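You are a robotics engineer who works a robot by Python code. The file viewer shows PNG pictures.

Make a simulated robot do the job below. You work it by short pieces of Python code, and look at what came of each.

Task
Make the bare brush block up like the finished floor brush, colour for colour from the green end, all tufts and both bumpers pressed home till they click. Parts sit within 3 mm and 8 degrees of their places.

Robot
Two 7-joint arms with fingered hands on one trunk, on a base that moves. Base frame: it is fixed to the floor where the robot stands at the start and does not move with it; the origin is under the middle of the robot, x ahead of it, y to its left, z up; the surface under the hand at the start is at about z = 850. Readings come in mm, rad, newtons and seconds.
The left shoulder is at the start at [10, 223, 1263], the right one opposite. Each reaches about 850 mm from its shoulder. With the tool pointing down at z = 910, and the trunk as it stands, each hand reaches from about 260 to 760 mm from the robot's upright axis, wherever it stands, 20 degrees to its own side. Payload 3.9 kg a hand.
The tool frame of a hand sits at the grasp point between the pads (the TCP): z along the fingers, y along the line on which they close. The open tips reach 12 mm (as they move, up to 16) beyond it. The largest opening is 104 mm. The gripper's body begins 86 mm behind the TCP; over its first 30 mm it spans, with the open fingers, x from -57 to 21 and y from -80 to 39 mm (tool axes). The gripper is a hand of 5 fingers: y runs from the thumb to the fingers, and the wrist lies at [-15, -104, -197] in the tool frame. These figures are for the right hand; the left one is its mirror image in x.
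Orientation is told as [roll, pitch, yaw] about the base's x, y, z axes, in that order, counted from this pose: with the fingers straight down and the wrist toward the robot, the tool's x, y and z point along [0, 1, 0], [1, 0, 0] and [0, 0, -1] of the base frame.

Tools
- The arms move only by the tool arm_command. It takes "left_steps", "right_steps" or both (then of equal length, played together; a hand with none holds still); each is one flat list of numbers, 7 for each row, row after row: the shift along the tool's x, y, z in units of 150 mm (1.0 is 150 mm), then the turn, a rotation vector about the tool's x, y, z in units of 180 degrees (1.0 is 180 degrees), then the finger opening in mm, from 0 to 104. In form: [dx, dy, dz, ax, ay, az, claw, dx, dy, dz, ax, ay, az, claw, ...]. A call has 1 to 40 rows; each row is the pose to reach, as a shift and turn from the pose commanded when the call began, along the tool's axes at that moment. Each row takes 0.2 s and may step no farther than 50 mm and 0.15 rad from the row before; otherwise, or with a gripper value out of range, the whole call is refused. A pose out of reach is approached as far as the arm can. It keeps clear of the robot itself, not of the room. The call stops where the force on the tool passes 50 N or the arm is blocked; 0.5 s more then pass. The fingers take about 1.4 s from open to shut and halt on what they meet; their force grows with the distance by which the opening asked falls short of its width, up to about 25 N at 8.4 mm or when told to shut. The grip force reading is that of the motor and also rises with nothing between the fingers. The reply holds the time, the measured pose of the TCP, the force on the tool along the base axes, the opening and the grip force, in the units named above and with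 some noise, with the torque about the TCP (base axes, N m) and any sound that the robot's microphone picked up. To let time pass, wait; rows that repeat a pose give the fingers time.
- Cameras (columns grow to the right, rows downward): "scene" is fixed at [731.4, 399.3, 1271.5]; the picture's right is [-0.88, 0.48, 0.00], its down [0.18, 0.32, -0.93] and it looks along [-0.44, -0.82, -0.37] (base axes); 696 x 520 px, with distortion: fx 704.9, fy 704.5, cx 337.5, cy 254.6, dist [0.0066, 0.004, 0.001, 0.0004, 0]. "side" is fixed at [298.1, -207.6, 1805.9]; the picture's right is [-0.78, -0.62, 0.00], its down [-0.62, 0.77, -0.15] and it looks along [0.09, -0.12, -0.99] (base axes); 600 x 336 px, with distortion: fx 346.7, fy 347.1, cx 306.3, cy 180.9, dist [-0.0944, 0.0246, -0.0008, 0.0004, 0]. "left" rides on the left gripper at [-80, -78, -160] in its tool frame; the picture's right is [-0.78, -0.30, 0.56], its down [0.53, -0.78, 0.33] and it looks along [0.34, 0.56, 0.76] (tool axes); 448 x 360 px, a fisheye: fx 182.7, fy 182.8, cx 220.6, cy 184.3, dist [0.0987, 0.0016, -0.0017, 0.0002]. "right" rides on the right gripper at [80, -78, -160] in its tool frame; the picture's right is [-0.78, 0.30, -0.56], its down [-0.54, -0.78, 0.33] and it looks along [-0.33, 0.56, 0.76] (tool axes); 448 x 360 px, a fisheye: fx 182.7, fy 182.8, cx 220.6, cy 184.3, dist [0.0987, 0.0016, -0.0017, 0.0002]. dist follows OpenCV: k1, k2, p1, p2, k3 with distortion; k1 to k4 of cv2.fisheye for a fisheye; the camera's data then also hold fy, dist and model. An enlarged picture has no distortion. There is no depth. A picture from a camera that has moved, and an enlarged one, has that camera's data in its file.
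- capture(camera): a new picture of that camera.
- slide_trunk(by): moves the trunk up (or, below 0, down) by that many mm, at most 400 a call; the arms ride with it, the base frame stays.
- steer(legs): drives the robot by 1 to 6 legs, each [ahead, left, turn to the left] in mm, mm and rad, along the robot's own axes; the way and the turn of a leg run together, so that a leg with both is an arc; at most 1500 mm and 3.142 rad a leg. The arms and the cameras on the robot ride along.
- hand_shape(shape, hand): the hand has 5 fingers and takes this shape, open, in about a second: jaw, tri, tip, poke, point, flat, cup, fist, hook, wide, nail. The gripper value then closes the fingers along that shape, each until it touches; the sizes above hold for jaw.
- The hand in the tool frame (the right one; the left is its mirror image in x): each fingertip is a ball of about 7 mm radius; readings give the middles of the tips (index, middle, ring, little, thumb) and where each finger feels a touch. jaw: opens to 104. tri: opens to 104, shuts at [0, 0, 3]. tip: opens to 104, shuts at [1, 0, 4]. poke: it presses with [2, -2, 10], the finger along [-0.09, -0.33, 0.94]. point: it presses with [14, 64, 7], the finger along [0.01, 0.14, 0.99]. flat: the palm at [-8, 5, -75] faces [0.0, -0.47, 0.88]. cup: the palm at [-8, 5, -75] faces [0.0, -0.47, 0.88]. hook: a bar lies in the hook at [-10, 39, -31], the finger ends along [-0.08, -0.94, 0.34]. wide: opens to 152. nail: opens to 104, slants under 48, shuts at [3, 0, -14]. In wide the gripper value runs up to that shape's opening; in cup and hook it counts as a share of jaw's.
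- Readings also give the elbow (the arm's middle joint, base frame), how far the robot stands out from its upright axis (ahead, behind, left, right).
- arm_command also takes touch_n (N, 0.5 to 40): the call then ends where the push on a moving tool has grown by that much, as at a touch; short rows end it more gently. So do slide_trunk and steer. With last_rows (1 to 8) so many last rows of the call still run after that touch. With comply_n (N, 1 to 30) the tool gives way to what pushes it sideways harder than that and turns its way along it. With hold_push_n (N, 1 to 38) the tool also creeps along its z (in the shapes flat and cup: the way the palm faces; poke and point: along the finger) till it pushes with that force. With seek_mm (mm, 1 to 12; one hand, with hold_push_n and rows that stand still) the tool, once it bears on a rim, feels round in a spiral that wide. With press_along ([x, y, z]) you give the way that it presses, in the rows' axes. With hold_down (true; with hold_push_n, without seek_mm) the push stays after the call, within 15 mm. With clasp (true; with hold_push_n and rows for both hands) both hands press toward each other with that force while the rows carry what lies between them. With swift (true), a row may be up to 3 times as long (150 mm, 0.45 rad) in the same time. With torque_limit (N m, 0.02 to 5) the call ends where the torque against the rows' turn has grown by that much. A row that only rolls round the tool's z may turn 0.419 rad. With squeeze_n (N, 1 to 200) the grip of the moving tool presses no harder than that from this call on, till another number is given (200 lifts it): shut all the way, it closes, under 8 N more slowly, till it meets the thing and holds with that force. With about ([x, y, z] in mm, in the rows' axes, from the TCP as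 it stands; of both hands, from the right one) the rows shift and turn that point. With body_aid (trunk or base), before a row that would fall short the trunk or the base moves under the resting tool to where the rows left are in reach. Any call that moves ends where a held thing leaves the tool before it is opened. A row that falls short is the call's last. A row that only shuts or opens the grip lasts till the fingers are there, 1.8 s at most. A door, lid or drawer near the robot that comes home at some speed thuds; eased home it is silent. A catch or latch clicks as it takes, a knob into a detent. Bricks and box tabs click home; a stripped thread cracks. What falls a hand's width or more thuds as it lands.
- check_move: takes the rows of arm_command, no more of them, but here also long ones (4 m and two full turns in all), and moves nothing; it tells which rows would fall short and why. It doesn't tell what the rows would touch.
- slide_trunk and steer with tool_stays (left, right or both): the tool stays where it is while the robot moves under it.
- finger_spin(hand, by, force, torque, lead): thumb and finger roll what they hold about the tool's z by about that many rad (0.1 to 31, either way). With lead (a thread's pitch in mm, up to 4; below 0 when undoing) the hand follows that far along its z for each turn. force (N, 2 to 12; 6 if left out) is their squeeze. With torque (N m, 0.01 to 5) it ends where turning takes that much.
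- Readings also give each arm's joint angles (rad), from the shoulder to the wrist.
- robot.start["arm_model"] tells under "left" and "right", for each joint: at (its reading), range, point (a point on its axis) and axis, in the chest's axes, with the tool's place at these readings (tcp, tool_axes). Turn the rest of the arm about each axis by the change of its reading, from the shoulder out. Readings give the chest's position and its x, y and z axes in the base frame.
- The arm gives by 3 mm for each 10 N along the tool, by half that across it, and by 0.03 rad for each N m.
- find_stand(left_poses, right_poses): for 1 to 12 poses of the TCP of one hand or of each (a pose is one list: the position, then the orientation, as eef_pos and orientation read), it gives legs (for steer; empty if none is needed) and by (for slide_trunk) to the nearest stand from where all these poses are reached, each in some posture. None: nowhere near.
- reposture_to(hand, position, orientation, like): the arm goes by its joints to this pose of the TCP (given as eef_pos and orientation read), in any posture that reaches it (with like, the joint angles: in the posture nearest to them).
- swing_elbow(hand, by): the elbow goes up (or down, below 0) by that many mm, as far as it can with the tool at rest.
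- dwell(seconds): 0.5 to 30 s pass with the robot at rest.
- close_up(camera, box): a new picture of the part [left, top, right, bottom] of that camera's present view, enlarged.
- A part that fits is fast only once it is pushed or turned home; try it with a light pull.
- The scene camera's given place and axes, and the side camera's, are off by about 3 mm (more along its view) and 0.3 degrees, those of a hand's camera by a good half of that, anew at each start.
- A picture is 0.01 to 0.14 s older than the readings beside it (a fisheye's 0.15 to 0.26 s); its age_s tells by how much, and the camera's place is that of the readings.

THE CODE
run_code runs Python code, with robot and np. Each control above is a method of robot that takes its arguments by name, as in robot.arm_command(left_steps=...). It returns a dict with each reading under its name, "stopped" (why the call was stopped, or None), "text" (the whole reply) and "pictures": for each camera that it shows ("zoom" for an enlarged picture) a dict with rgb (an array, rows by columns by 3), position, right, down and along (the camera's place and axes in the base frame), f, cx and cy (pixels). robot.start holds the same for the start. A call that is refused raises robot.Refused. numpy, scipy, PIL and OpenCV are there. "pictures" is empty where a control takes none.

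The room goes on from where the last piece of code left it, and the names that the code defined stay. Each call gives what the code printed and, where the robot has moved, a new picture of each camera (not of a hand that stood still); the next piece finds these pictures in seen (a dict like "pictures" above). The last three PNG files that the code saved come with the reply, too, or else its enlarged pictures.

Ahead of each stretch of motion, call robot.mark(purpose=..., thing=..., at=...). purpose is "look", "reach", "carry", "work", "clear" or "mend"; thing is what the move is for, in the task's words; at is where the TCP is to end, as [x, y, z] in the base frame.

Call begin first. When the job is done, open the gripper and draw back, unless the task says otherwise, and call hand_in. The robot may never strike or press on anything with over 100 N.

Request:
begin()

```text
The code runs in /workdir/runs/start0.
time: 0.0
left_eef_pos: [500.5, -53.5, 1134.1]
left_orientation: [-0.001, 0.002, 0.0]
left_force: [0.5, -0.4, -0.5]
left_moment: [-0.01, 0.04, -0.03]
left_finger_gap: 103.6
left_finger_force: 0.1
left_shape: jaw
left_fingertips: [[-6.4, 57.7, 3.0], [11.1, 58.7, 5.4], [27.6, 60.0, 0.4], [42.0, 57.0, -19.4], [-0.1, -59.2, 1.7]]
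left_joint angles: [1.723, 0.169, -1.534, 1.59, 1.082, -1.531, 1.422]
left_elbow: [330.4, 259.1, 1313.0]
right_eef_pos: [357.5, -489.0, 1126.5]
right_orientation: [0.002, 0.003, 0.0]
right_force: [0.5, -0.4, 0.1]
right_moment: [-0.02, 0.0, 0.0]
right_finger_gap: 103.8
right_finger_force: 0.2
right_shape: jaw
right_fingertips: [[6.6, 57.9, 3.0], [-10.6, 58.6, 3.5], [-28.2, 58.9, -0.2], [-42.5, 57.3, -18.8], [-0.2, -59.2, 2.4]]
right_joint angles: [0.089, 1.038, 0.613, 2.007, 1.155, -1.742, 0.099]
right_elbow: [42.8, -510.3, 1110.0]
trunk travel left (down, up): [-377.0, 14.0]
robot x, y, heading: [1.5, -0.6, 0.001]
stands out: [577.0, 313.0, 312.0, 581.0]
chest position: [-27.9, -1.9, 1263.0]
chest axes: [[1.0, 0.0, -0.0022], [0.0, 1.0, 0.0022], [0.0022, -0.0022, 1.0]]
at 0 s; pictures: scene, right, left, side
```

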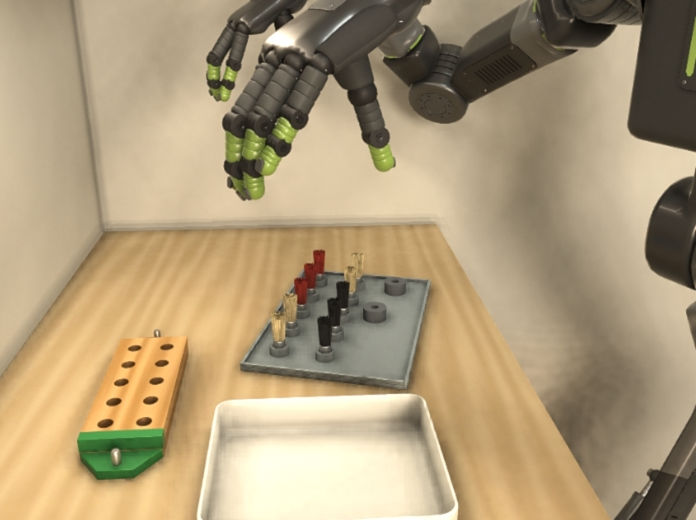

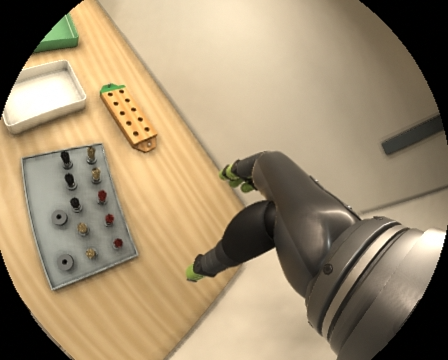

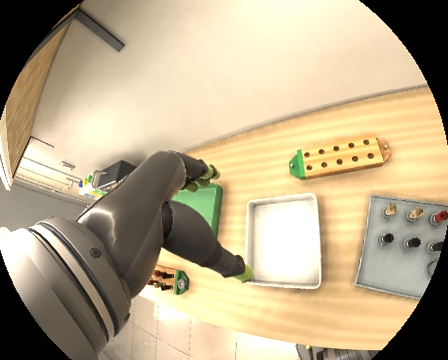

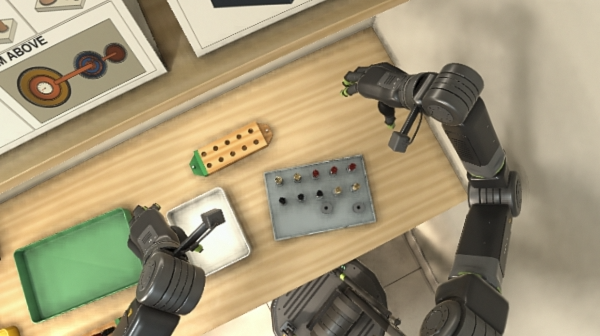

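```python
from PIL import Image
import cv2, json
print(robot.start.keys())
for k,v in robot.start['pictures'].items():
    print(k,{a:(b if a!='rgb' else b.shape) for a,b in v.items()})
print(robot.start['arm_model'])
def save(p,name): Image.fromarray(p['rgb']).save(name)
z1=robot.close_up(camera='scene',box=[40,300,240,500])['pictures']['zoom']; save(z1,'a.png')
z2=robot.close_up(camera='scene',box=[230,230,450,400])['pictures']['zoom']; save(z2,'b.png')
z3=robot.close_up(camera='left',box=[130,240,210,320])['pictures']['zoom']; save(z3,'c.png')
print({a:(b if a!='rgb' else b.shape) for a,b in z1.items()})
```

```text
dict_keys(['stopped', 'text', 'time', 'left_eef_pos', 'left_orientation', 'left_force', 'left_moment', 'left_finger_gap', 'left_finger_force', 'left_shape', 'left_fingertips', 'left_joint angles', 'left_elbow', 'right_eef_pos', 'right_orientation', 'right_force', 'right_moment', 'right_finger_gap', 'right_finger_force', 'right_shape', 'right_fingertips', 'right_joint angles', 'right_elbow', 'trunk travel left (down, up)', 'robot x, y, heading', 'stands out', 'chest position', 'chest axes', 'pictures', 'arm_model'])
scene {'position': array([ 731.4,  399.3, 1271.5]), 'right': array([-0.8782,  0.4782,  0.    ]), 'down': array([ 0.1758,  0.3228, -0.93  ]), 'along': array([-0.4447, -0.8167, -0.3676]), 'f': 704.9, 'cx': 337.5, 'cy': 254.6, 'fy': 704.5, 'dist': array([0.0066, 0.004 , 0.001 , 0.0004, 0.    ]), 'model': 'radial', 'age_s': 0.022, 'rgb': (520, 696, 3)}
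right {'position': array([ 282.4, -406. , 1285.2]), 'right': array([ 0.2964, -0.7764,  0.5562]), 'down': array([-0.7776, -0.5343, -0.3315]), 'along': array([ 0.5545, -0.3343, -0.7621]), 'f': 182.7, 'cx': 220.6, 'cy': 184.3, 'fy': 182.8, 'dist': array([ 0.0987,  0.0016, -0.0017,  0.0002]), 'model': 'fisheye', 'age_s': 0.23, 'rgb': (360, 448, 3)}
left {'position': array([ 422.9, -135.8, 1295.6]), 'right': array([-0.2957, -0.776 , -0.5571]), 'down': array([-0.7771,  0.5345, -0.3323]), 'along': array([ 0.5556,  0.3347, -0.7611]), 'f': 182.7, 'cx': 220.6, 'cy': 184.3, 'fy': 182.8, 'dist': array([ 0.0987,  0.0016, -0.0017,  0.0002]), 'model': 'fisheye', 'age_s': 0.196, 'rgb': (360, 448, 3)}
side {'position': array([ 298.1, -207.6, 1805.9]), 'right': array([-0.7807, -0.6249,  0.    ]), 'down': array([-0.6179,  0.7719, -0.1499]), 'along': array([ 0.0937, -0.117 , -0.9887]), 'f': 346.7, 'cx': 306.3, 'cy': 180.9, 'fy': 347.1, 'dist': array([-0.0944,  0.0246, -0.0008,  0.0004,  0.    ]), 'model': 'radial', 'age_s': 0.044, 'rgb': (336, 600, 3)}
{'left': {'at': [1.72194, 0.17017, -1.53449, 1.59017, 1.08176, -1.53065, 1.42244], 'range': [[-1.15192, 2.96706], [-0.40143, 2.56563], [-2.56563, 2.56563], [0.03491, 2.51327], [-2.86234, 2.86234], [-2.00713, 2.00713], [-3.00197, 3.00197]], 'point': [[38.9, 156.3, 0.3], [38.9, 225.9, 0.1], [134.6, 242.5, 14.8], [361.2, 261.7, 50.2], [394.6, 169.1, 59.1], [424.0, -34.0, 71.6], [457.1, -34.1, 27.7]], 'axis': [[0.0, -1.0, 0.0022], [-0.1515, 0.0022, 0.9884], [-0.9742, -0.1696, -0.149], [0.1575, -0.0379, -0.9868], [-0.1428, 0.9879, -0.0608], [-0.7886, -0.1507, -0.5962], [-0.6033, 0.0024, 0.7975]], 'slides': [False, False, False, False, False, False, False], 'tcp': [528.8, -49.6, -125.4], 'tool_axes': [[-0.0008, 1.0, -0.0036], [1.0, 0.0008, 0.0019],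 [0.0019, -0.0036, -1.0]]}, 'right': {'at': [0.08919, 1.03795, 0.61279, 2.00713, 1.15628, -1.74236, 0.09983], 'range': [[-1.15192, 2.96706], [-0.40143, 2.56563], [-2.56563, 2.56563], [0.03491, 2.51327], [-2.86234, 2.86234], [-2.00713, 2.00713], [-3.00197, 3.00197]], 'point': [[38.9, -150.7, 1.0], [38.9, -220.2, 1.1], [43.3, -305.0, -48.4], [69.2, -508.6, -152.6], [142.2, -517.0, -86.6], [281.8, -496.2, 63.0], [315.0, -496.4, 19.1]], 'axis': [[0.0, -1.0, 0.0022], [-0.9959, -0.0002, -0.0899], [0.0457, -0.8625, -0.504], [-0.6362, -0.4141, 0.651], [0.6787, 0.1008, 0.7275], [0.0795, -0.9948, 0.0636], [0.6036, -0.0028, -0.7973]], 'slides': [False, False, False, False, False, False, False], 'tcp': [386.7, -481.9, -134.1], 'tool_axes': [[0.0, 1.0, -0.0035], [1.0, 0.0, 0.0022], [0.0022, -0.0035, -1.0]]}}
{'position': array([ 731.4,  399.3, 1271.5]), 'right': array([-0.8782,  0.4782,  0.    ]), 'down': array([ 0.1758,  0.3228, -0.93  ]), 'along': array([-0.4447, -0.8167, -0.3676]), 'f': 1824.8, 'cx': 858.6, 'cy': -117.1, 'age_s': 0.022, 'rgb': (517, 696, 3)}
at 0 s; pictures: a.png, b.png, c.png
```

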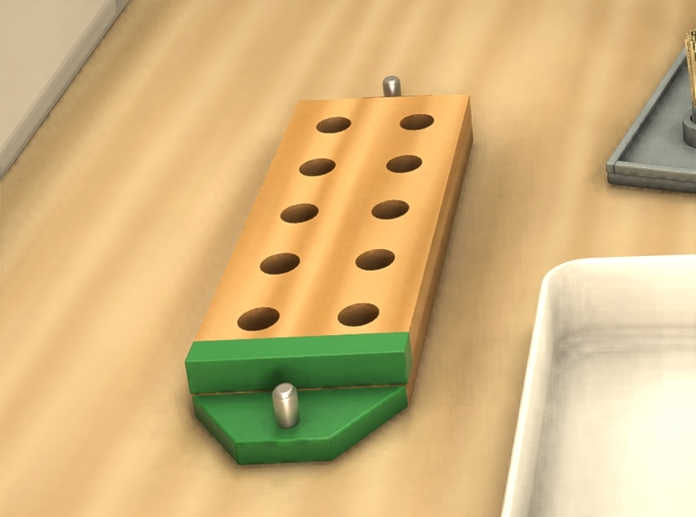

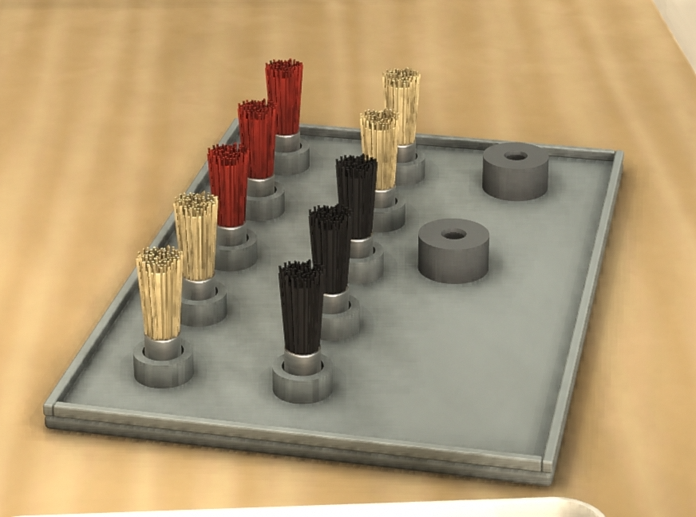

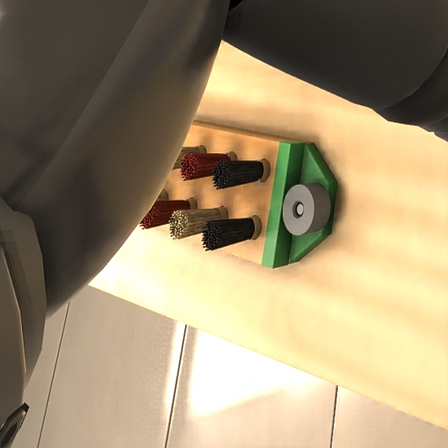

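```python
z4=robot.close_up(camera='side',box=[175,105,295,190])['pictures']['zoom']; save(z4,'a.png')
z5=robot.close_up(camera='side',box=[250,145,390,245])['pictures']['zoom']; save(z5,'b.png')
z6=robot.close_up(camera='side',box=[0,230,180,336])['pictures']['zoom']; save(z6,'c.png')
for z in (z4,z5,z6): print({a:(b if a!='rgb' else b.shape) for a,b in z.items()})
```

```text
{'position': array([ 298.1, -207.6, 1805.9]), 'right': array([-0.7807, -0.6249,  0.    ]), 'down': array([-0.6179,  0.7719, -0.1499]), 'along': array([ 0.0937, -0.117 , -0.9887]), 'f': 1331.8, 'cx': 578.4, 'cy': 296.1, 'age_s': 0.044, 'rgb': (332, 600, 3)}
{'position': array([ 298.1, -207.6, 1805.9]), 'right': array([-0.7807, -0.6249,  0.    ]), 'down': array([-0.6179,  0.7719, -0.1499]), 'along': array([ 0.0937, -0.117 , -0.9887]), 'f': 1142.8, 'cx': 254.2, 'cy': 118.8, 'age_s': 0.044, 'rgb': (332, 600, 3)}
{'position': array([ 298.1, -207.6, 1805.9]), 'right': array([-0.7807, -0.6249,  0.    ]), 'down': array([-0.6179,  0.7719, -0.1499]), 'along': array([ 0.0937, -0.117 , -0.9887]), 'f': 971.2, 'cx': 944.9, 'cy': -139.6, 'age_s': 0.044, 'rgb': (332, 600, 3)}
at 0 s; pictures: a.png, b.png, c.png
```

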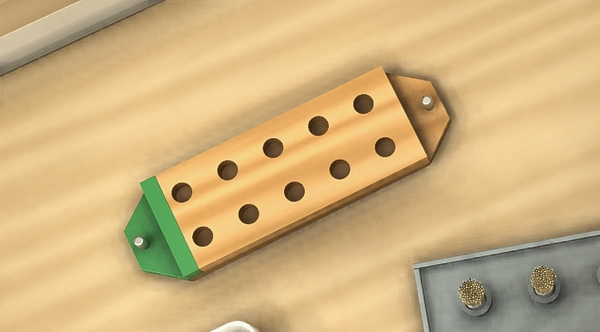

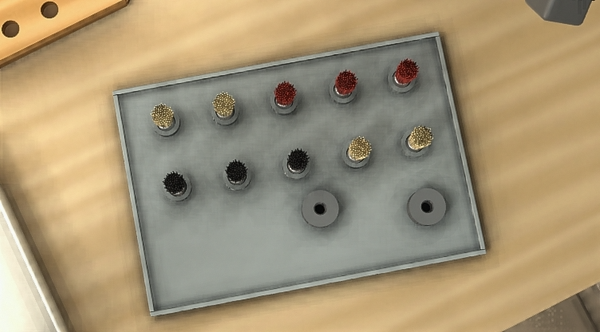

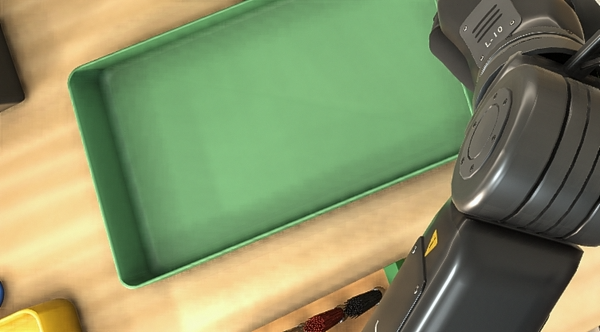

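```python
from scipy.spatial.transform import Rotation as Rot
from scipy.optimize import least_squares
np.set_printoptions(precision=2,suppress=True,linewidth=160)
def camR(p):
    R=np.array([p['right'],p['down'],p['along']],float).T
    u,s,vt=np.linalg.svd(R); return u@vt
def K(p): return np.array([[p['f'],0,p['cx']],[0,p.get('fy',p['f']),p['cy']],[0,0,1.]])
def ray(p,uv):
    a=np.array(uv,float).reshape(1,1,2)
    m=p.get('model')
    if m=='fisheye': n=cv2.fisheye.undistortPoints(a,K(p),np.array(p['dist'],float))[0,0]
    elif m=='radial': n=cv2.undistortPoints(a,K(p),np.array(p['dist'],float))[0,0]
    else: n=np.array([(uv[0]-p['cx'])/p['f'],(uv[1]-p['cy'])/p.get('fy',p['f'])])
    d=camR(p)@np.array([n[0],n[1],1.]); return np.array(p['position'],float),d/np.linalg.norm(d)
def proj(p,X):
    X=np.atleast_2d(np.array(X,float)); c=(X-np.array(p['position']))@camR(p)
    m=p.get('model')
    if m=='fisheye':
        r=np.hypot(c[:,0],c[:,1]); th=np.arctan2(r,c[:,2]); k=p['dist']
        td=th*(1+k[0]*th**2+k[1]*th**4+k[2]*th**6+k[3]*th**8)
        uv=np.c_[p['f']*td*c[:,0]/r+p['cx'],p['fy']*td*c[:,1]/r+p['cy']]
    elif m=='radial': uv=cv2.projectPoints(c.reshape(-1,1,3),np.zeros(3),np.zeros(3),K(p),np.array(p['dist'],float))[0][:,0]
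    else: uv=np.c_[p['f']*c[:,0]/c[:,2]+p['cx'],p.get('fy',p['f'])*c[:,1]/c[:,2]+p['cy']]
    return uv if len(uv)>1 else uv[0]
def onz(p,uv,z):
    o,d=ray(p,uv); return o+d*(z-o[2])/d[2]
def tri(obs):
    A=np.zeros((3,3));b=np.zeros(3);rs=[ray(p,uv) for p,uv in obs]
    for o,d in rs:
        M=np.eye(3)-np.outer(d,d);A+=M;b+=M@o
    X=np.linalg.solve(A,b)
    return X,[round(float(np.linalg.norm(np.cross(X-o,d))),1) for o,d in rs]
hs=[(258,318),(280,263),(299,213),(317,167),(334,125),(358,314),(375,259),(390,209),(404,163),(417,122)]
ho=[(181,192),(227,170),(273,148),(318,126),(363,104),(203,236),(249,214),(294,191),(340,169),(385,147)]
for a,b in zip(hs,ho): print(tri([(z1,a),(z4,b)]))
print('pins',tri([(z1,(285,388)),(z4,(139,242))]),tri([(z1,(392,79)),(z4,(427,101))]))
ts=[(159,257),(196,201),(228,151),(257,106),(284,66),(301,270),(330,213),(356,163),(378,116),(402,75),(453,235),(516,156)]
to=[(162,114),(224,103),(285,93),(346,81),(407,70),(174,183),(236,171),(297,160),(360,148),(421,137),(320,208),(427,206)]
for a,b in zip(ts,to): print(tri([(z2,a),(z5,b)]))
print('model', onz(z3,(299,209),870), onz(z3,(250,228),875), onz(z3,(258,170),875))
S=robot.start['pictures']
for uv in [(0,520),(440,222),(105,230),(600,515)]: print(onz(S['scene'],uv,850))
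```

```text
(array([ 654.88, -199.16,  878.01]), [0.7, 0.7])
(array([ 639.9 , -231.86,  877.96]), [0.7, 0.7])
(array([ 625.09, -264.81,  877.78]), [1.0, 1.0])
(array([ 610.31, -297.35,  878.07]), [1.0, 1.0])
(array([ 595.42, -330.02,  878.19]), [0.8, 0.8])
(array([ 621.89, -184.9 ,  877.46]), [0.8, 0.8])
(array([ 606.89, -217.45,  877.68]), [0.9, 0.9])
(array([ 592.43, -250.11,  878.05]), [0.7, 0.7])
(array([ 577.37, -282.99,  878.19]), [0.9, 0.9])
(array([ 562.62, -315.51,  878.06]), [0.8, 0.8])
pins (array([ 654.83, -153.32,  877.37]), [1.1, 1.1]) (array([ 561.16, -360.71,  878.03]), [1.1, 1.1])
(array([ 443.17, -271.28,  910.24]), [0.8, 0.8])
(array([ 410.26, -308.84,  910.83]), [0.8, 0.8])
(array([ 377.83, -345.56,  911.6 ]), [1.3, 1.3])
(array([ 345.73, -383.27,  912.03]), [1.1, 1.1])
(array([ 313.25, -420.64,  912.04]), [1.0, 1.0])
(array([ 401.27, -234.96,  910.73]), [1.2, 1.2])
(array([ 368.96, -272.64,  911.25]), [1.0, 1.0])
(array([ 336.9 , -309.42,  911.58]), [1.0, 1.0])
(array([ 304.27, -348.04,  911.93]), [1.3, 1.3])
(array([ 271.6 , -384.68,  912.26]), [0.8, 0.8])
(array([ 299.06, -294.09,  876.43]), [0.6, 0.6])
(array([ 231.98, -349.48,  877.31]), [0.3, 0.3])
model [506.4  293.32 870.  ] [508.15 337.64 875.  ] [541.52 322.64 875.  ]
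[ 755.19 -144.29  850.  ]
[ -22.58 -590.56  850.  ]
[ 528.46 -840.87  850.  ]
[312.32  90.36 850.  ]
at 0 s; pictures: none, as the robot has not moved
```

```python
R0=np.array([[0,1,0],[1,0,0],[0,0,-1.]]).T
def Rtool(o): return Rot.from_euler('xyz',o).as_matrix()@R0
L=S['left']; Rl=Rtool(robot.start['left_orientation']); pl=np.array(robot.start['left_eef_pos'])
camL_p=Rl.T@(L['position']-pl); camL_R=Rl.T@camR(L)
Rr=Rtool(robot.start['right_orientation']); pr=np.array(robot.start['right_eef_pos'])
camR_p=Rr.T@(S['right']['position']-pr); camR_R=Rr.T@camR(S['right'])
print(camL_p,camR_p)
def fakecam(hand,p,o):
    R=Rtool(o); c=dict(S[hand]); cp,cR=(camL_p,camL_R) if hand=='left' else (camR_p,camR_R)
    c['position']=np.array(p)+R@cp; M=R@cR; c['right'],c['down'],c['along']=M.T; return c
poly=np.array([(0,215),(50,215),(80,215),(110,190),(150,155),(180,150),(215,165),(220,183),(190,192),(172,200),(205,215),(218,243),(252,268),(248,282),(225,278),(190,260),(163,250),(150,275),(130,300),(128,320),(100,350),(100,360),(0,360)],np.float32)
u=np.array([.41,.91,0]);v=np.array([.91,-.41,0]);b0=np.array([506,293,0.])
pts=np.array([b0+u*a+v*b+[0,0,z] for a in (0,115,235) for b in(-30,30) for z in (870,920)])
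res=[]
for x in range(400,661,40):
  for y in range(50,451,50):
    for yaw in (-.6,-.45,-.3,-.15,0,.3,.6,.9):
        c=fakecam('left',[x,y,1134],[0,0,yaw]);uv=proj(c,pts)
        m=min(-cv2.pointPolygonTest(poly,(float(a),float(b)),True) for a,b in uv)
        e=min(355-uv[:,1].max(),225-np.hypot(uv[:,0]-220,uv[:,1]-184).max())
        if min(m,e)>6: res.append((np.hypot(x-500,y+53)+abs(yaw)*200,x,y,yaw,round(m),round(e)))
res.sort(); 
for r in res[:25]: print(r)
```

```text
[ -82.46  -77.92 -161.26] [  83.32  -75.58 -158.31]
(np.float64(149.20151005754917), 560, 50, -0.15, 11, 31)
(np.float64(164.9237818609299), 480, 50, -0.3, 7, 44)
(np.float64(164.9237818609299), 520, 50, -0.3, 17, 32)
(np.float64(173.55835050598765), 600, 50, -0.15, 21, 15)
(np.float64(173.80736463107655), 640, 50, 0, 15, 13)
(np.float64(179.20151005754917), 560, 50, -0.3, 25, 18)
(np.float64(182.7812900709479), 600, 100, 0, 10, 33)
(np.float64(194.34415109762804), 560, 100, -0.15, 9, 38)
(np.float64(194.9237818609299), 480, 50, -0.45, 18, 22)
(np.float64(194.9237818609299), 520, 50, -0.45, 27, 10)
(np.float64(207.38611332488009), 640, 100, 0, 20, 16)
(np.float64(209.20151005754917), 440, 50, -0.45, 12, 33)
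(np.float64(212.7812900709479), 600, 100, -0.15, 22, 22)
(np.float64(224.34415109762804), 560, 100, -0.3, 16, 26)
(np.float64(239.20151005754917), 440, 50, -0.6, 21, 11)
(np.float64(242.7812900709479), 600, 100, -0.3, 29, 12)
(np.float64(244.30165261590687), 520, 100, -0.45, 12, 19)
(np.float64(246.59480935331953), 640, 150, 0, 21, 19)
(np.float64(254.34415109762804), 560, 100, -0.45, 23, 6)
(np.float64(256.2940564840358), 600, 150, -0.15, 14, 29)
(np.float64(263.5583505059876), 400, 50, -0.6, 16, 21)
(np.float64(271.68136431911057), 560, 150, -0.3, 6, 34)
(np.float64(274.30165261590685), 480, 100, -0.6, 11, 10)
(np.float64(276.59480935331953), 640, 150, -0.15, 30, 12)
(np.float64(286.2940564840358), 600, 150, -0.3, 22, 20)
at 0 s; pictures: none, as the robot has not moved
```

```python
from scipy.spatial.transform import Slerp
last=dict(robot.start)
def upd(r):
    global last
    last={**last,**r}; return r
def pose(hand): return np.array(last[hand+'_eef_pos'],float),Rtool(last[hand+'_orientation'])
def rows_from(p0,Ra,poses):
    out=[]
    for p,R,g in poses:
        out+=list(Ra.T@(np.array(p)-p0)/150)+list(Rot.from_matrix(Ra.T@R).as_rotvec()/np.pi)+[float(g)]
    return [float(x) for x in out]
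def lin(p0,Ra,g0,p1,Rb,g1,step=35,astep=0.11,n=None):
    ang=np.linalg.norm(Rot.from_matrix(Ra.T@Rb).as_rotvec())
    if n is None: n=max(1,int(np.ceil(max(np.linalg.norm(np.array(p1)-p0)/step,ang/astep))))
    sl=Slerp([0,1],Rot.from_matrix([Ra,Rb]))
    return [(np.array(p0)+(np.array(p1)-p0)*t,sl(t).as_matrix(),g0+(g1-g0)*t) for t in np.arange(1,n+1)/n]
p0,Ra=pose('left')
tgt=np.array([580,110,1134.])
rows=rows_from(p0,Ra,lin(p0,Ra,104,tgt,Rtool([0,0,-.22]),104,step=28))
print(robot.check_move(left_steps=rows)['text'])
robot.mark(purpose='look',thing='finished floor brush',at=list(tgt))
r=upd(robot.arm_command(left_steps=rows)); print(r['text'])
c=robot.capture(camera='left')['pictures']['left']
uv=proj(c,pts); print(uv.min(0),uv.max(0))
m=(uv.min(0)+uv.max(0))/2; h=max((uv.max(0)-uv.min(0)).max()/2+8,36)
zm=robot.close_up(camera='left',box=[int(m[0]-h),int(m[1]-h*.8),int(m[0]+h),int(m[1]+h*.8)])['pictures']['zoom']
Image.fromarray(zm['rgb']).resize((zm['rgb'].shape[1]*2,zm['rgb'].shape[0]*2),Image.LANCZOS).save('a.png')
```

```text
every row is in reach
left fingertips at the last pose, as now bent (base frame): [[635.0, 92.0, 1133.0], [639.0, 108.0, 1132.0], [644.0, 124.0, 1136.0], [644.0, 140.0, 1155.0], [522.0, 123.0, 1134.0]]
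time: 1.9
left_eef_pos: [581.1, 109.6, 1136.2]
left_orientation: [0.0, -0.005, -0.216]
left_force: [-0.8, -0.1, 0.5]
left_moment: [0.01, -0.01, 0.04]
left_finger_gap: 103.6
left_finger_force: 0.0
left_shape: jaw
left_fingertips: [[-6.4, 57.7, 3.0], [11.1, 58.7, 5.4], [27.6, 60.0, 0.4], [42.0, 57.0, -19.4], [-0.1, -59.2, 1.7]]
left_joint angles: [1.655, 0.574, -1.477, 1.541, 1.18, -1.241, 0.805]
left_elbow: [295.8, 384.8, 1290.6]
right_eef_pos: [357.6, -488.7, 1126.6]
right_orientation: [0.002, 0.003, 0.0]
right_force: [-0.3, -1.5, 0.5]
right_moment: [-0.03, 0.02, 0.03]
right_finger_gap: 103.8
right_finger_force: 0.0
right_shape: jaw
right_fingertips: [[6.6, 57.9, 3.0], [-10.6, 58.6, 3.5], [-28.2, 58.9, -0.2], [-42.5, 57.3, -18.8], [-0.2, -59.2, 2.4]]
right_joint angles: [0.089, 1.037, 0.614, 2.002, 1.157, -1.742, 0.096]
right_elbow: [42.8, -510.3, 1110.0]
left joints allow a turn about the tool's z of: [1.745, -2.094]
trunk travel left (down, up): [-377.0, 14.0]
robot x, y, heading: [1.5, -0.6, 0.001]
stands out: [658.0, 312.0, 453.0, 580.0]
chest position: [-28.4, -1.1, 1262.9]
chest axes: [[1.0, 0.0, -0.0022], [0.0, 1.0, 0.0009], [0.0022, -0.0009, 1.0]]
[163.66 297.97] [246.97 328.67]
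at 2 s; pictures: scene, left, side, a.png
```

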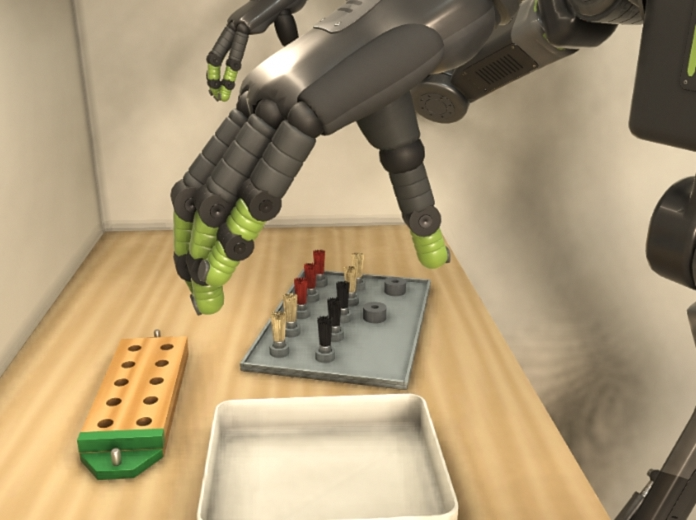

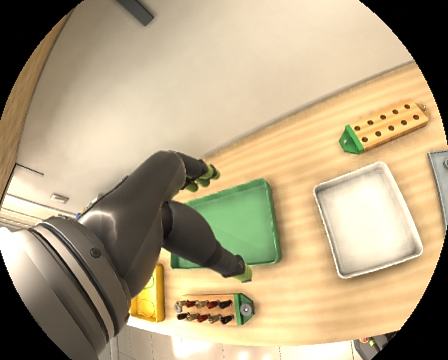

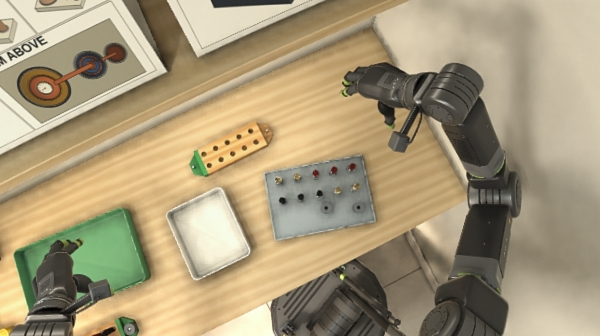

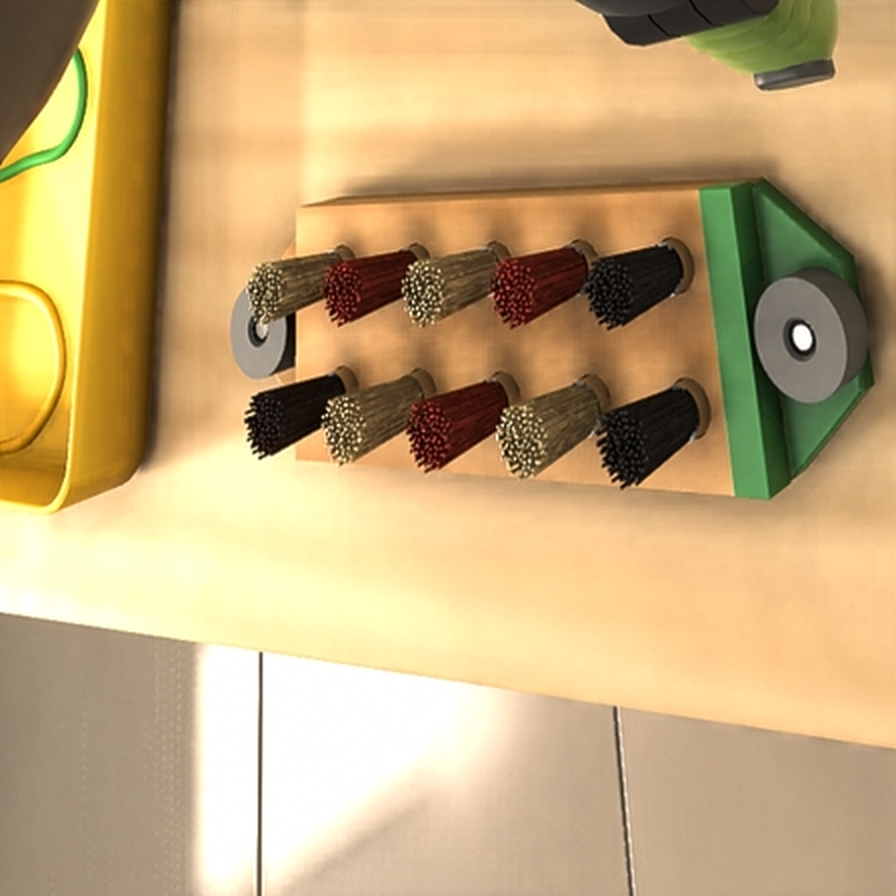

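```python
def zoom(cam,X,h=None,mm=40):
    c=robot.capture(camera=cam)['pictures'][cam]
    uv=proj(c,X); H,W=c['rgb'].shape[:2]
    if h is None: h=mm*c['f']/np.linalg.norm(np.array(X)-c['position'])
    b=[max(0,uv[0]-h),max(0,uv[1]-h*H/W),min(W,uv[0]+h),min(H,uv[1]+h*H/W)]
    return robot.close_up(camera=cam,box=[int(round(x)) for x in b])['pictures']['zoom']
def big(p,name,s=2):
    im=Image.fromarray(p['rgb']); im.resize((int(im.width*s),int(im.height*s)),Image.LANCZOS).save(name)
za=zoom('scene',[420,-255,885],h=50); big(za,'a.png',1.5)
zb=zoom('scene',[645,-180,870],h=55); big(zb,'b.png',1.5)
zc=zoom('scene',[270,-320,870],h=45); big(zc,'c.png',1.5)
for z in (za,zb,zc): print(z['f'],z['cx'],z['cy'],z['rgb'].shape)
print(tri([(z3,(299,209)),(zm,(803/2,338/2))]))
print(tri([(z3,(211,236)),(zm,(623/2,452/2))]),tri([(z3,(221,175)),(zm,(608/2,295/2))]))
print(tri([(z3,(178,225)),(zm,(522/2,442/2))]),tri([(z3,(188,167)),(zm,(515/2,293/2))]))
print(tri([(z3,(277,142)),(zm,(700/2,188/2))]),tri([(z3,(261,266)),(zm,(735/2,496/2))]))
```

```text
4864.9 586.1 -299.7 (517, 696, 3)
4449.3 1706.1 -897.3 (517, 696, 3)
5438.6 -3.1 -87.8 (517, 696, 3)
(array([504.92, 284.35, 878.78]), [0.3, 0.3])
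(array([506.89, 333.44, 912.05]), [0.1, 0.1]) (array([539.75, 317.69, 912.29]), [0.2, 0.2])
(array([523.11, 365.24, 912.53]), [0.4, 0.4]) (array([554.68, 346.08, 915.9 ]), [0.4, 0.4])
(array([551.14, 291.29, 883.14]), [0.7, 0.7]) (array([483.55, 329.81, 875.83]), [0.8, 0.8])
at 2 s; pictures: a.png, b.png, c.png
```

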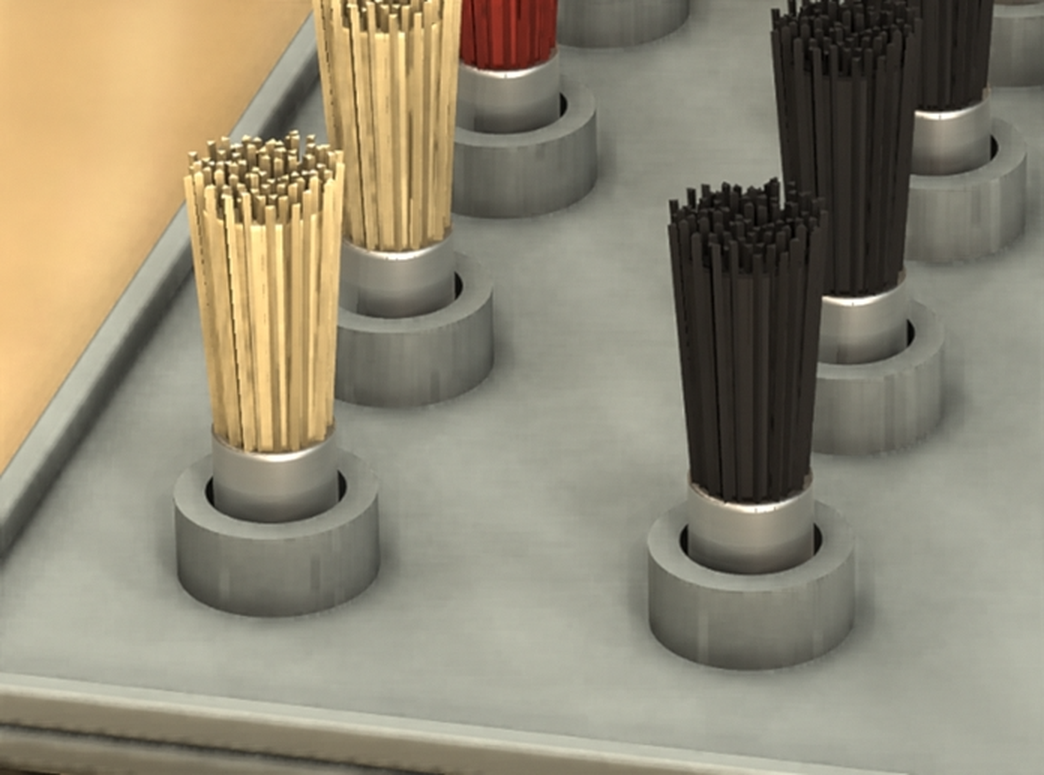

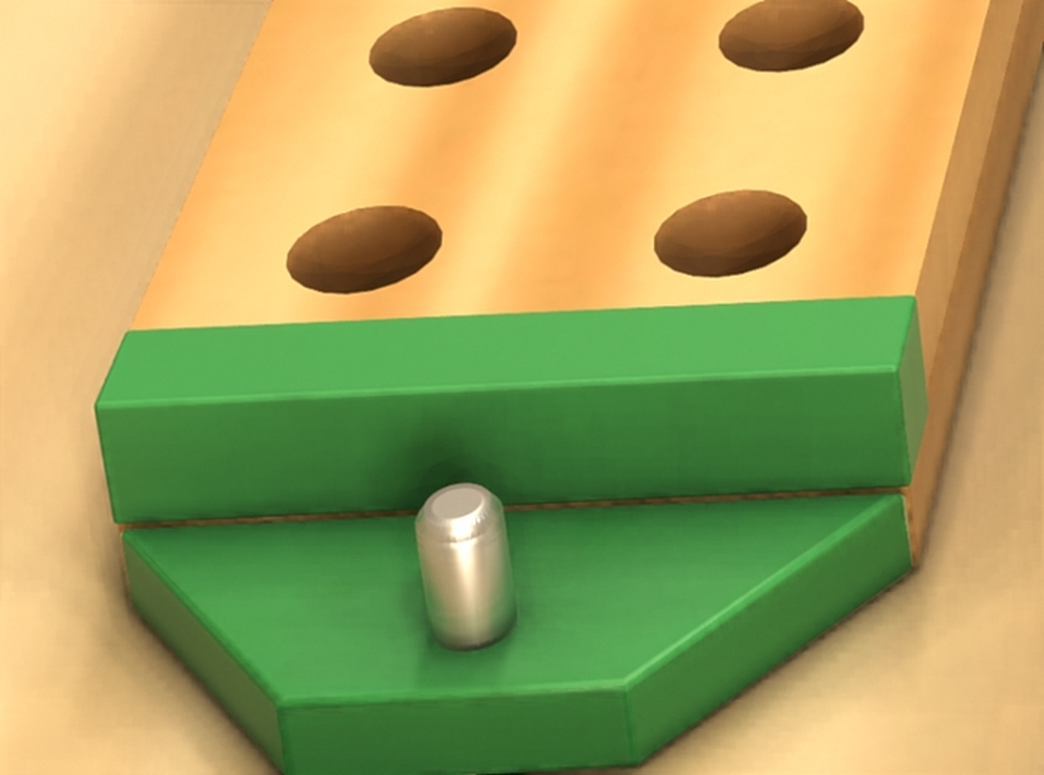

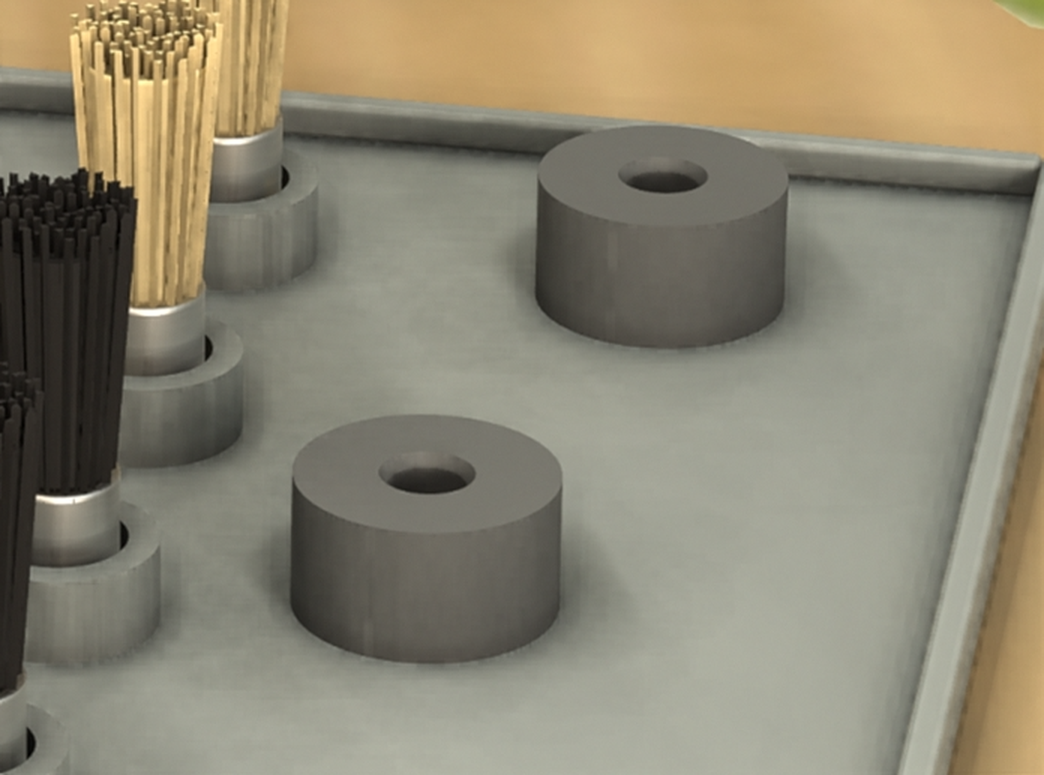

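```python
robot.mark(purpose='reach',thing='tuft',at=[401,-235,905])
r=upd(robot.hand_shape(shape='tip',hand='right')); print(r['text'])
a=zoom('right',pose('right')[0],h=110); big(a,'a.png',2)
b=zoom('side',pose('right')[0]+[0,0,40],h=60); big(b,'b.png',1.5)
```

```text
time: 2.9
left_eef_pos: [580.6, 109.9, 1136.0]
left_orientation: [0.0, -0.001, -0.217]
left_force: [-1.0, 1.0, 0.4]
left_moment: [0.02, -0.03, -0.01]
left_finger_gap: 103.6
left_finger_force: 0.0
left_shape: jaw
left_fingertips: [[-6.4, 57.7, 3.0], [11.1, 58.7, 5.4], [27.6, 60.0, 0.4], [42.0, 57.0, -19.4], [-0.1, -59.2, 1.7]]
left_joint angles: [1.655, 0.576, -1.477, 1.543, 1.183, -1.243, 0.803]
left_elbow: [296.3, 382.8, 1286.9]
right_eef_pos: [357.6, -488.9, 1126.6]
right_orientation: [0.002, 0.003, 0.0]
right_force: [0.6, -0.1, 0.3]
right_moment: [0.04, -0.01, 0.01]
right_finger_gap: 97.7
right_finger_force: 0.1
right_shape: tip
right_fingertips: [[0.4, 58.2, 2.1], [-8.9, -3.0, -46.5], [-24.9, -7.3, -53.2], [-36.8, -9.4, -56.2], [-0.2, -59.2, 2.4]]
right_joint angles: [0.089, 1.037, 0.614, 2.004, 1.157, -1.742, 0.098]
right_elbow: [42.8, -510.3, 1110.0]
trunk travel left (down, up): [-377.0, 14.0]
robot x, y, heading: [1.5, -0.6, 0.001]
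stands out: [658.0, 312.0, 453.0, 580.0]
chest position: [-28.5, -2.0, 1263.4]
chest axes: [[1.0, 0.0, -0.0022], [0.0, 1.0, 0.0014], [0.0022, -0.0014, 1.0]]
at 3 s; pictures: scene, right, side, a.png, b.png
```

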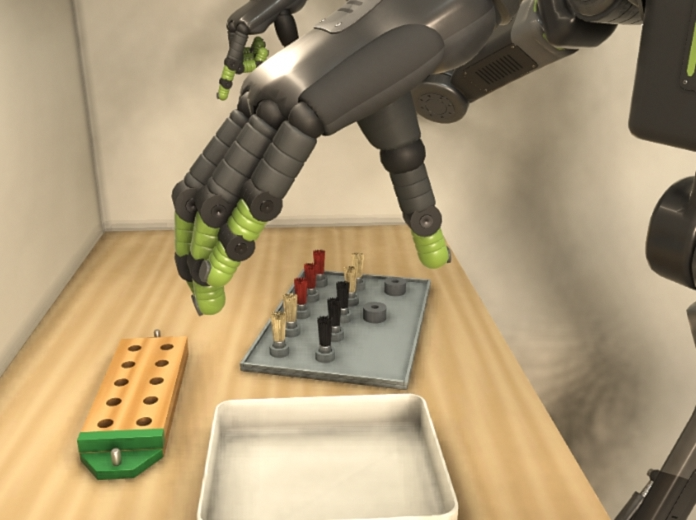

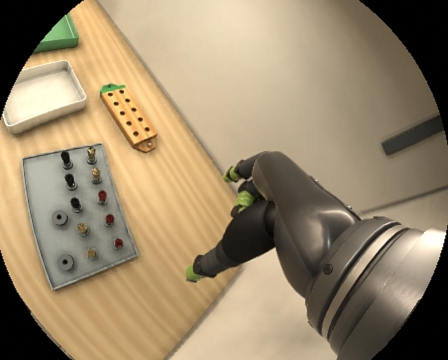

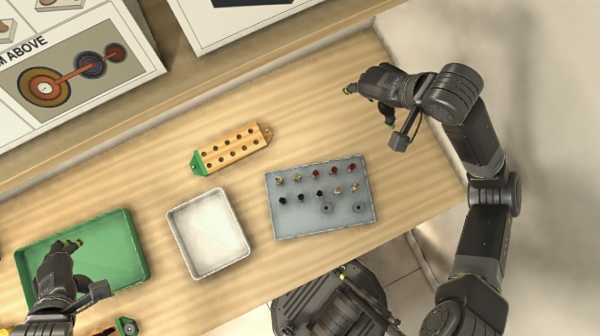

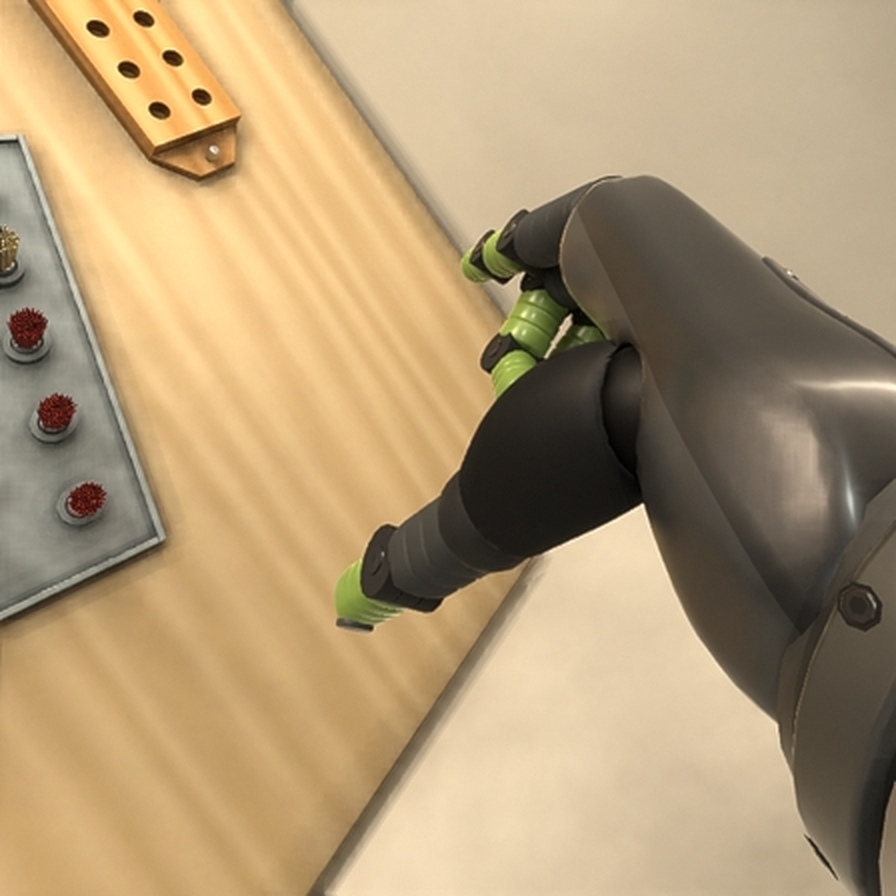

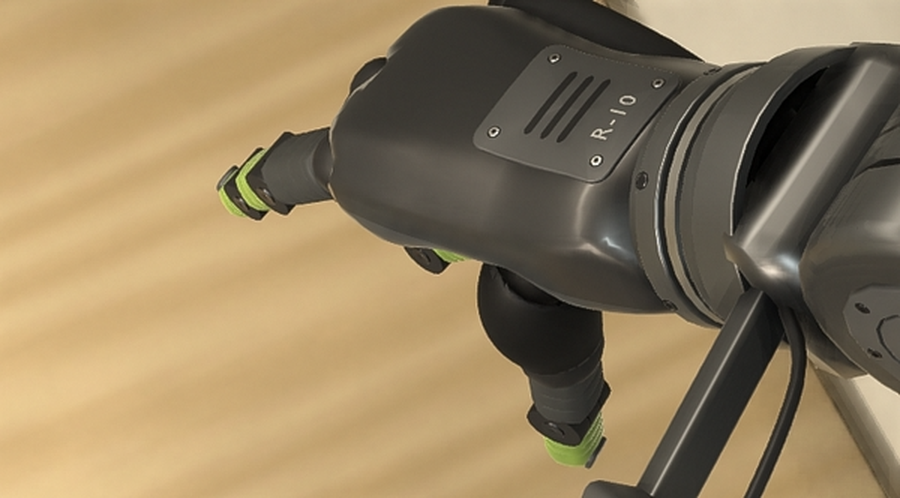

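```python
YAW=-0.426
Rw=Rtool([0,0,YAW])
p0,Ra=pose('right')
P=[[337,-309,935],[337,-309,903],[595,-330,900],[655,-199,900],[313,-420,903],[232,-349,870],[655,-153,870],[561,-361,870],[401,-235,903]]
print(robot.check_move(right_steps=rows_from(p0,Ra,[(p,Rw,28) for p in P]))['text'])
# sharper pictures for measuring
zA=zoom('side',[610,-257,878],h=50); big(zA,'a.png',2)
zB=zoom('side',[350,-320,890],h=62); big(zB,'b.png',2)
zC=zoom('scene',[610,-257,878],h=85); big(zC,'c.png',1.5)
```

```text
every row is in reach
right fingertips at the last pose, as now bent (base frame): [[455.0, -256.0, 900.0], [395.0, -239.0, 949.0], [385.0, -252.0, 958.0], [380.0, -262.0, 963.0], [347.0, -207.0, 900.0]]
at 6 s; pictures: scene, side, a.png, b.png, c.png
```

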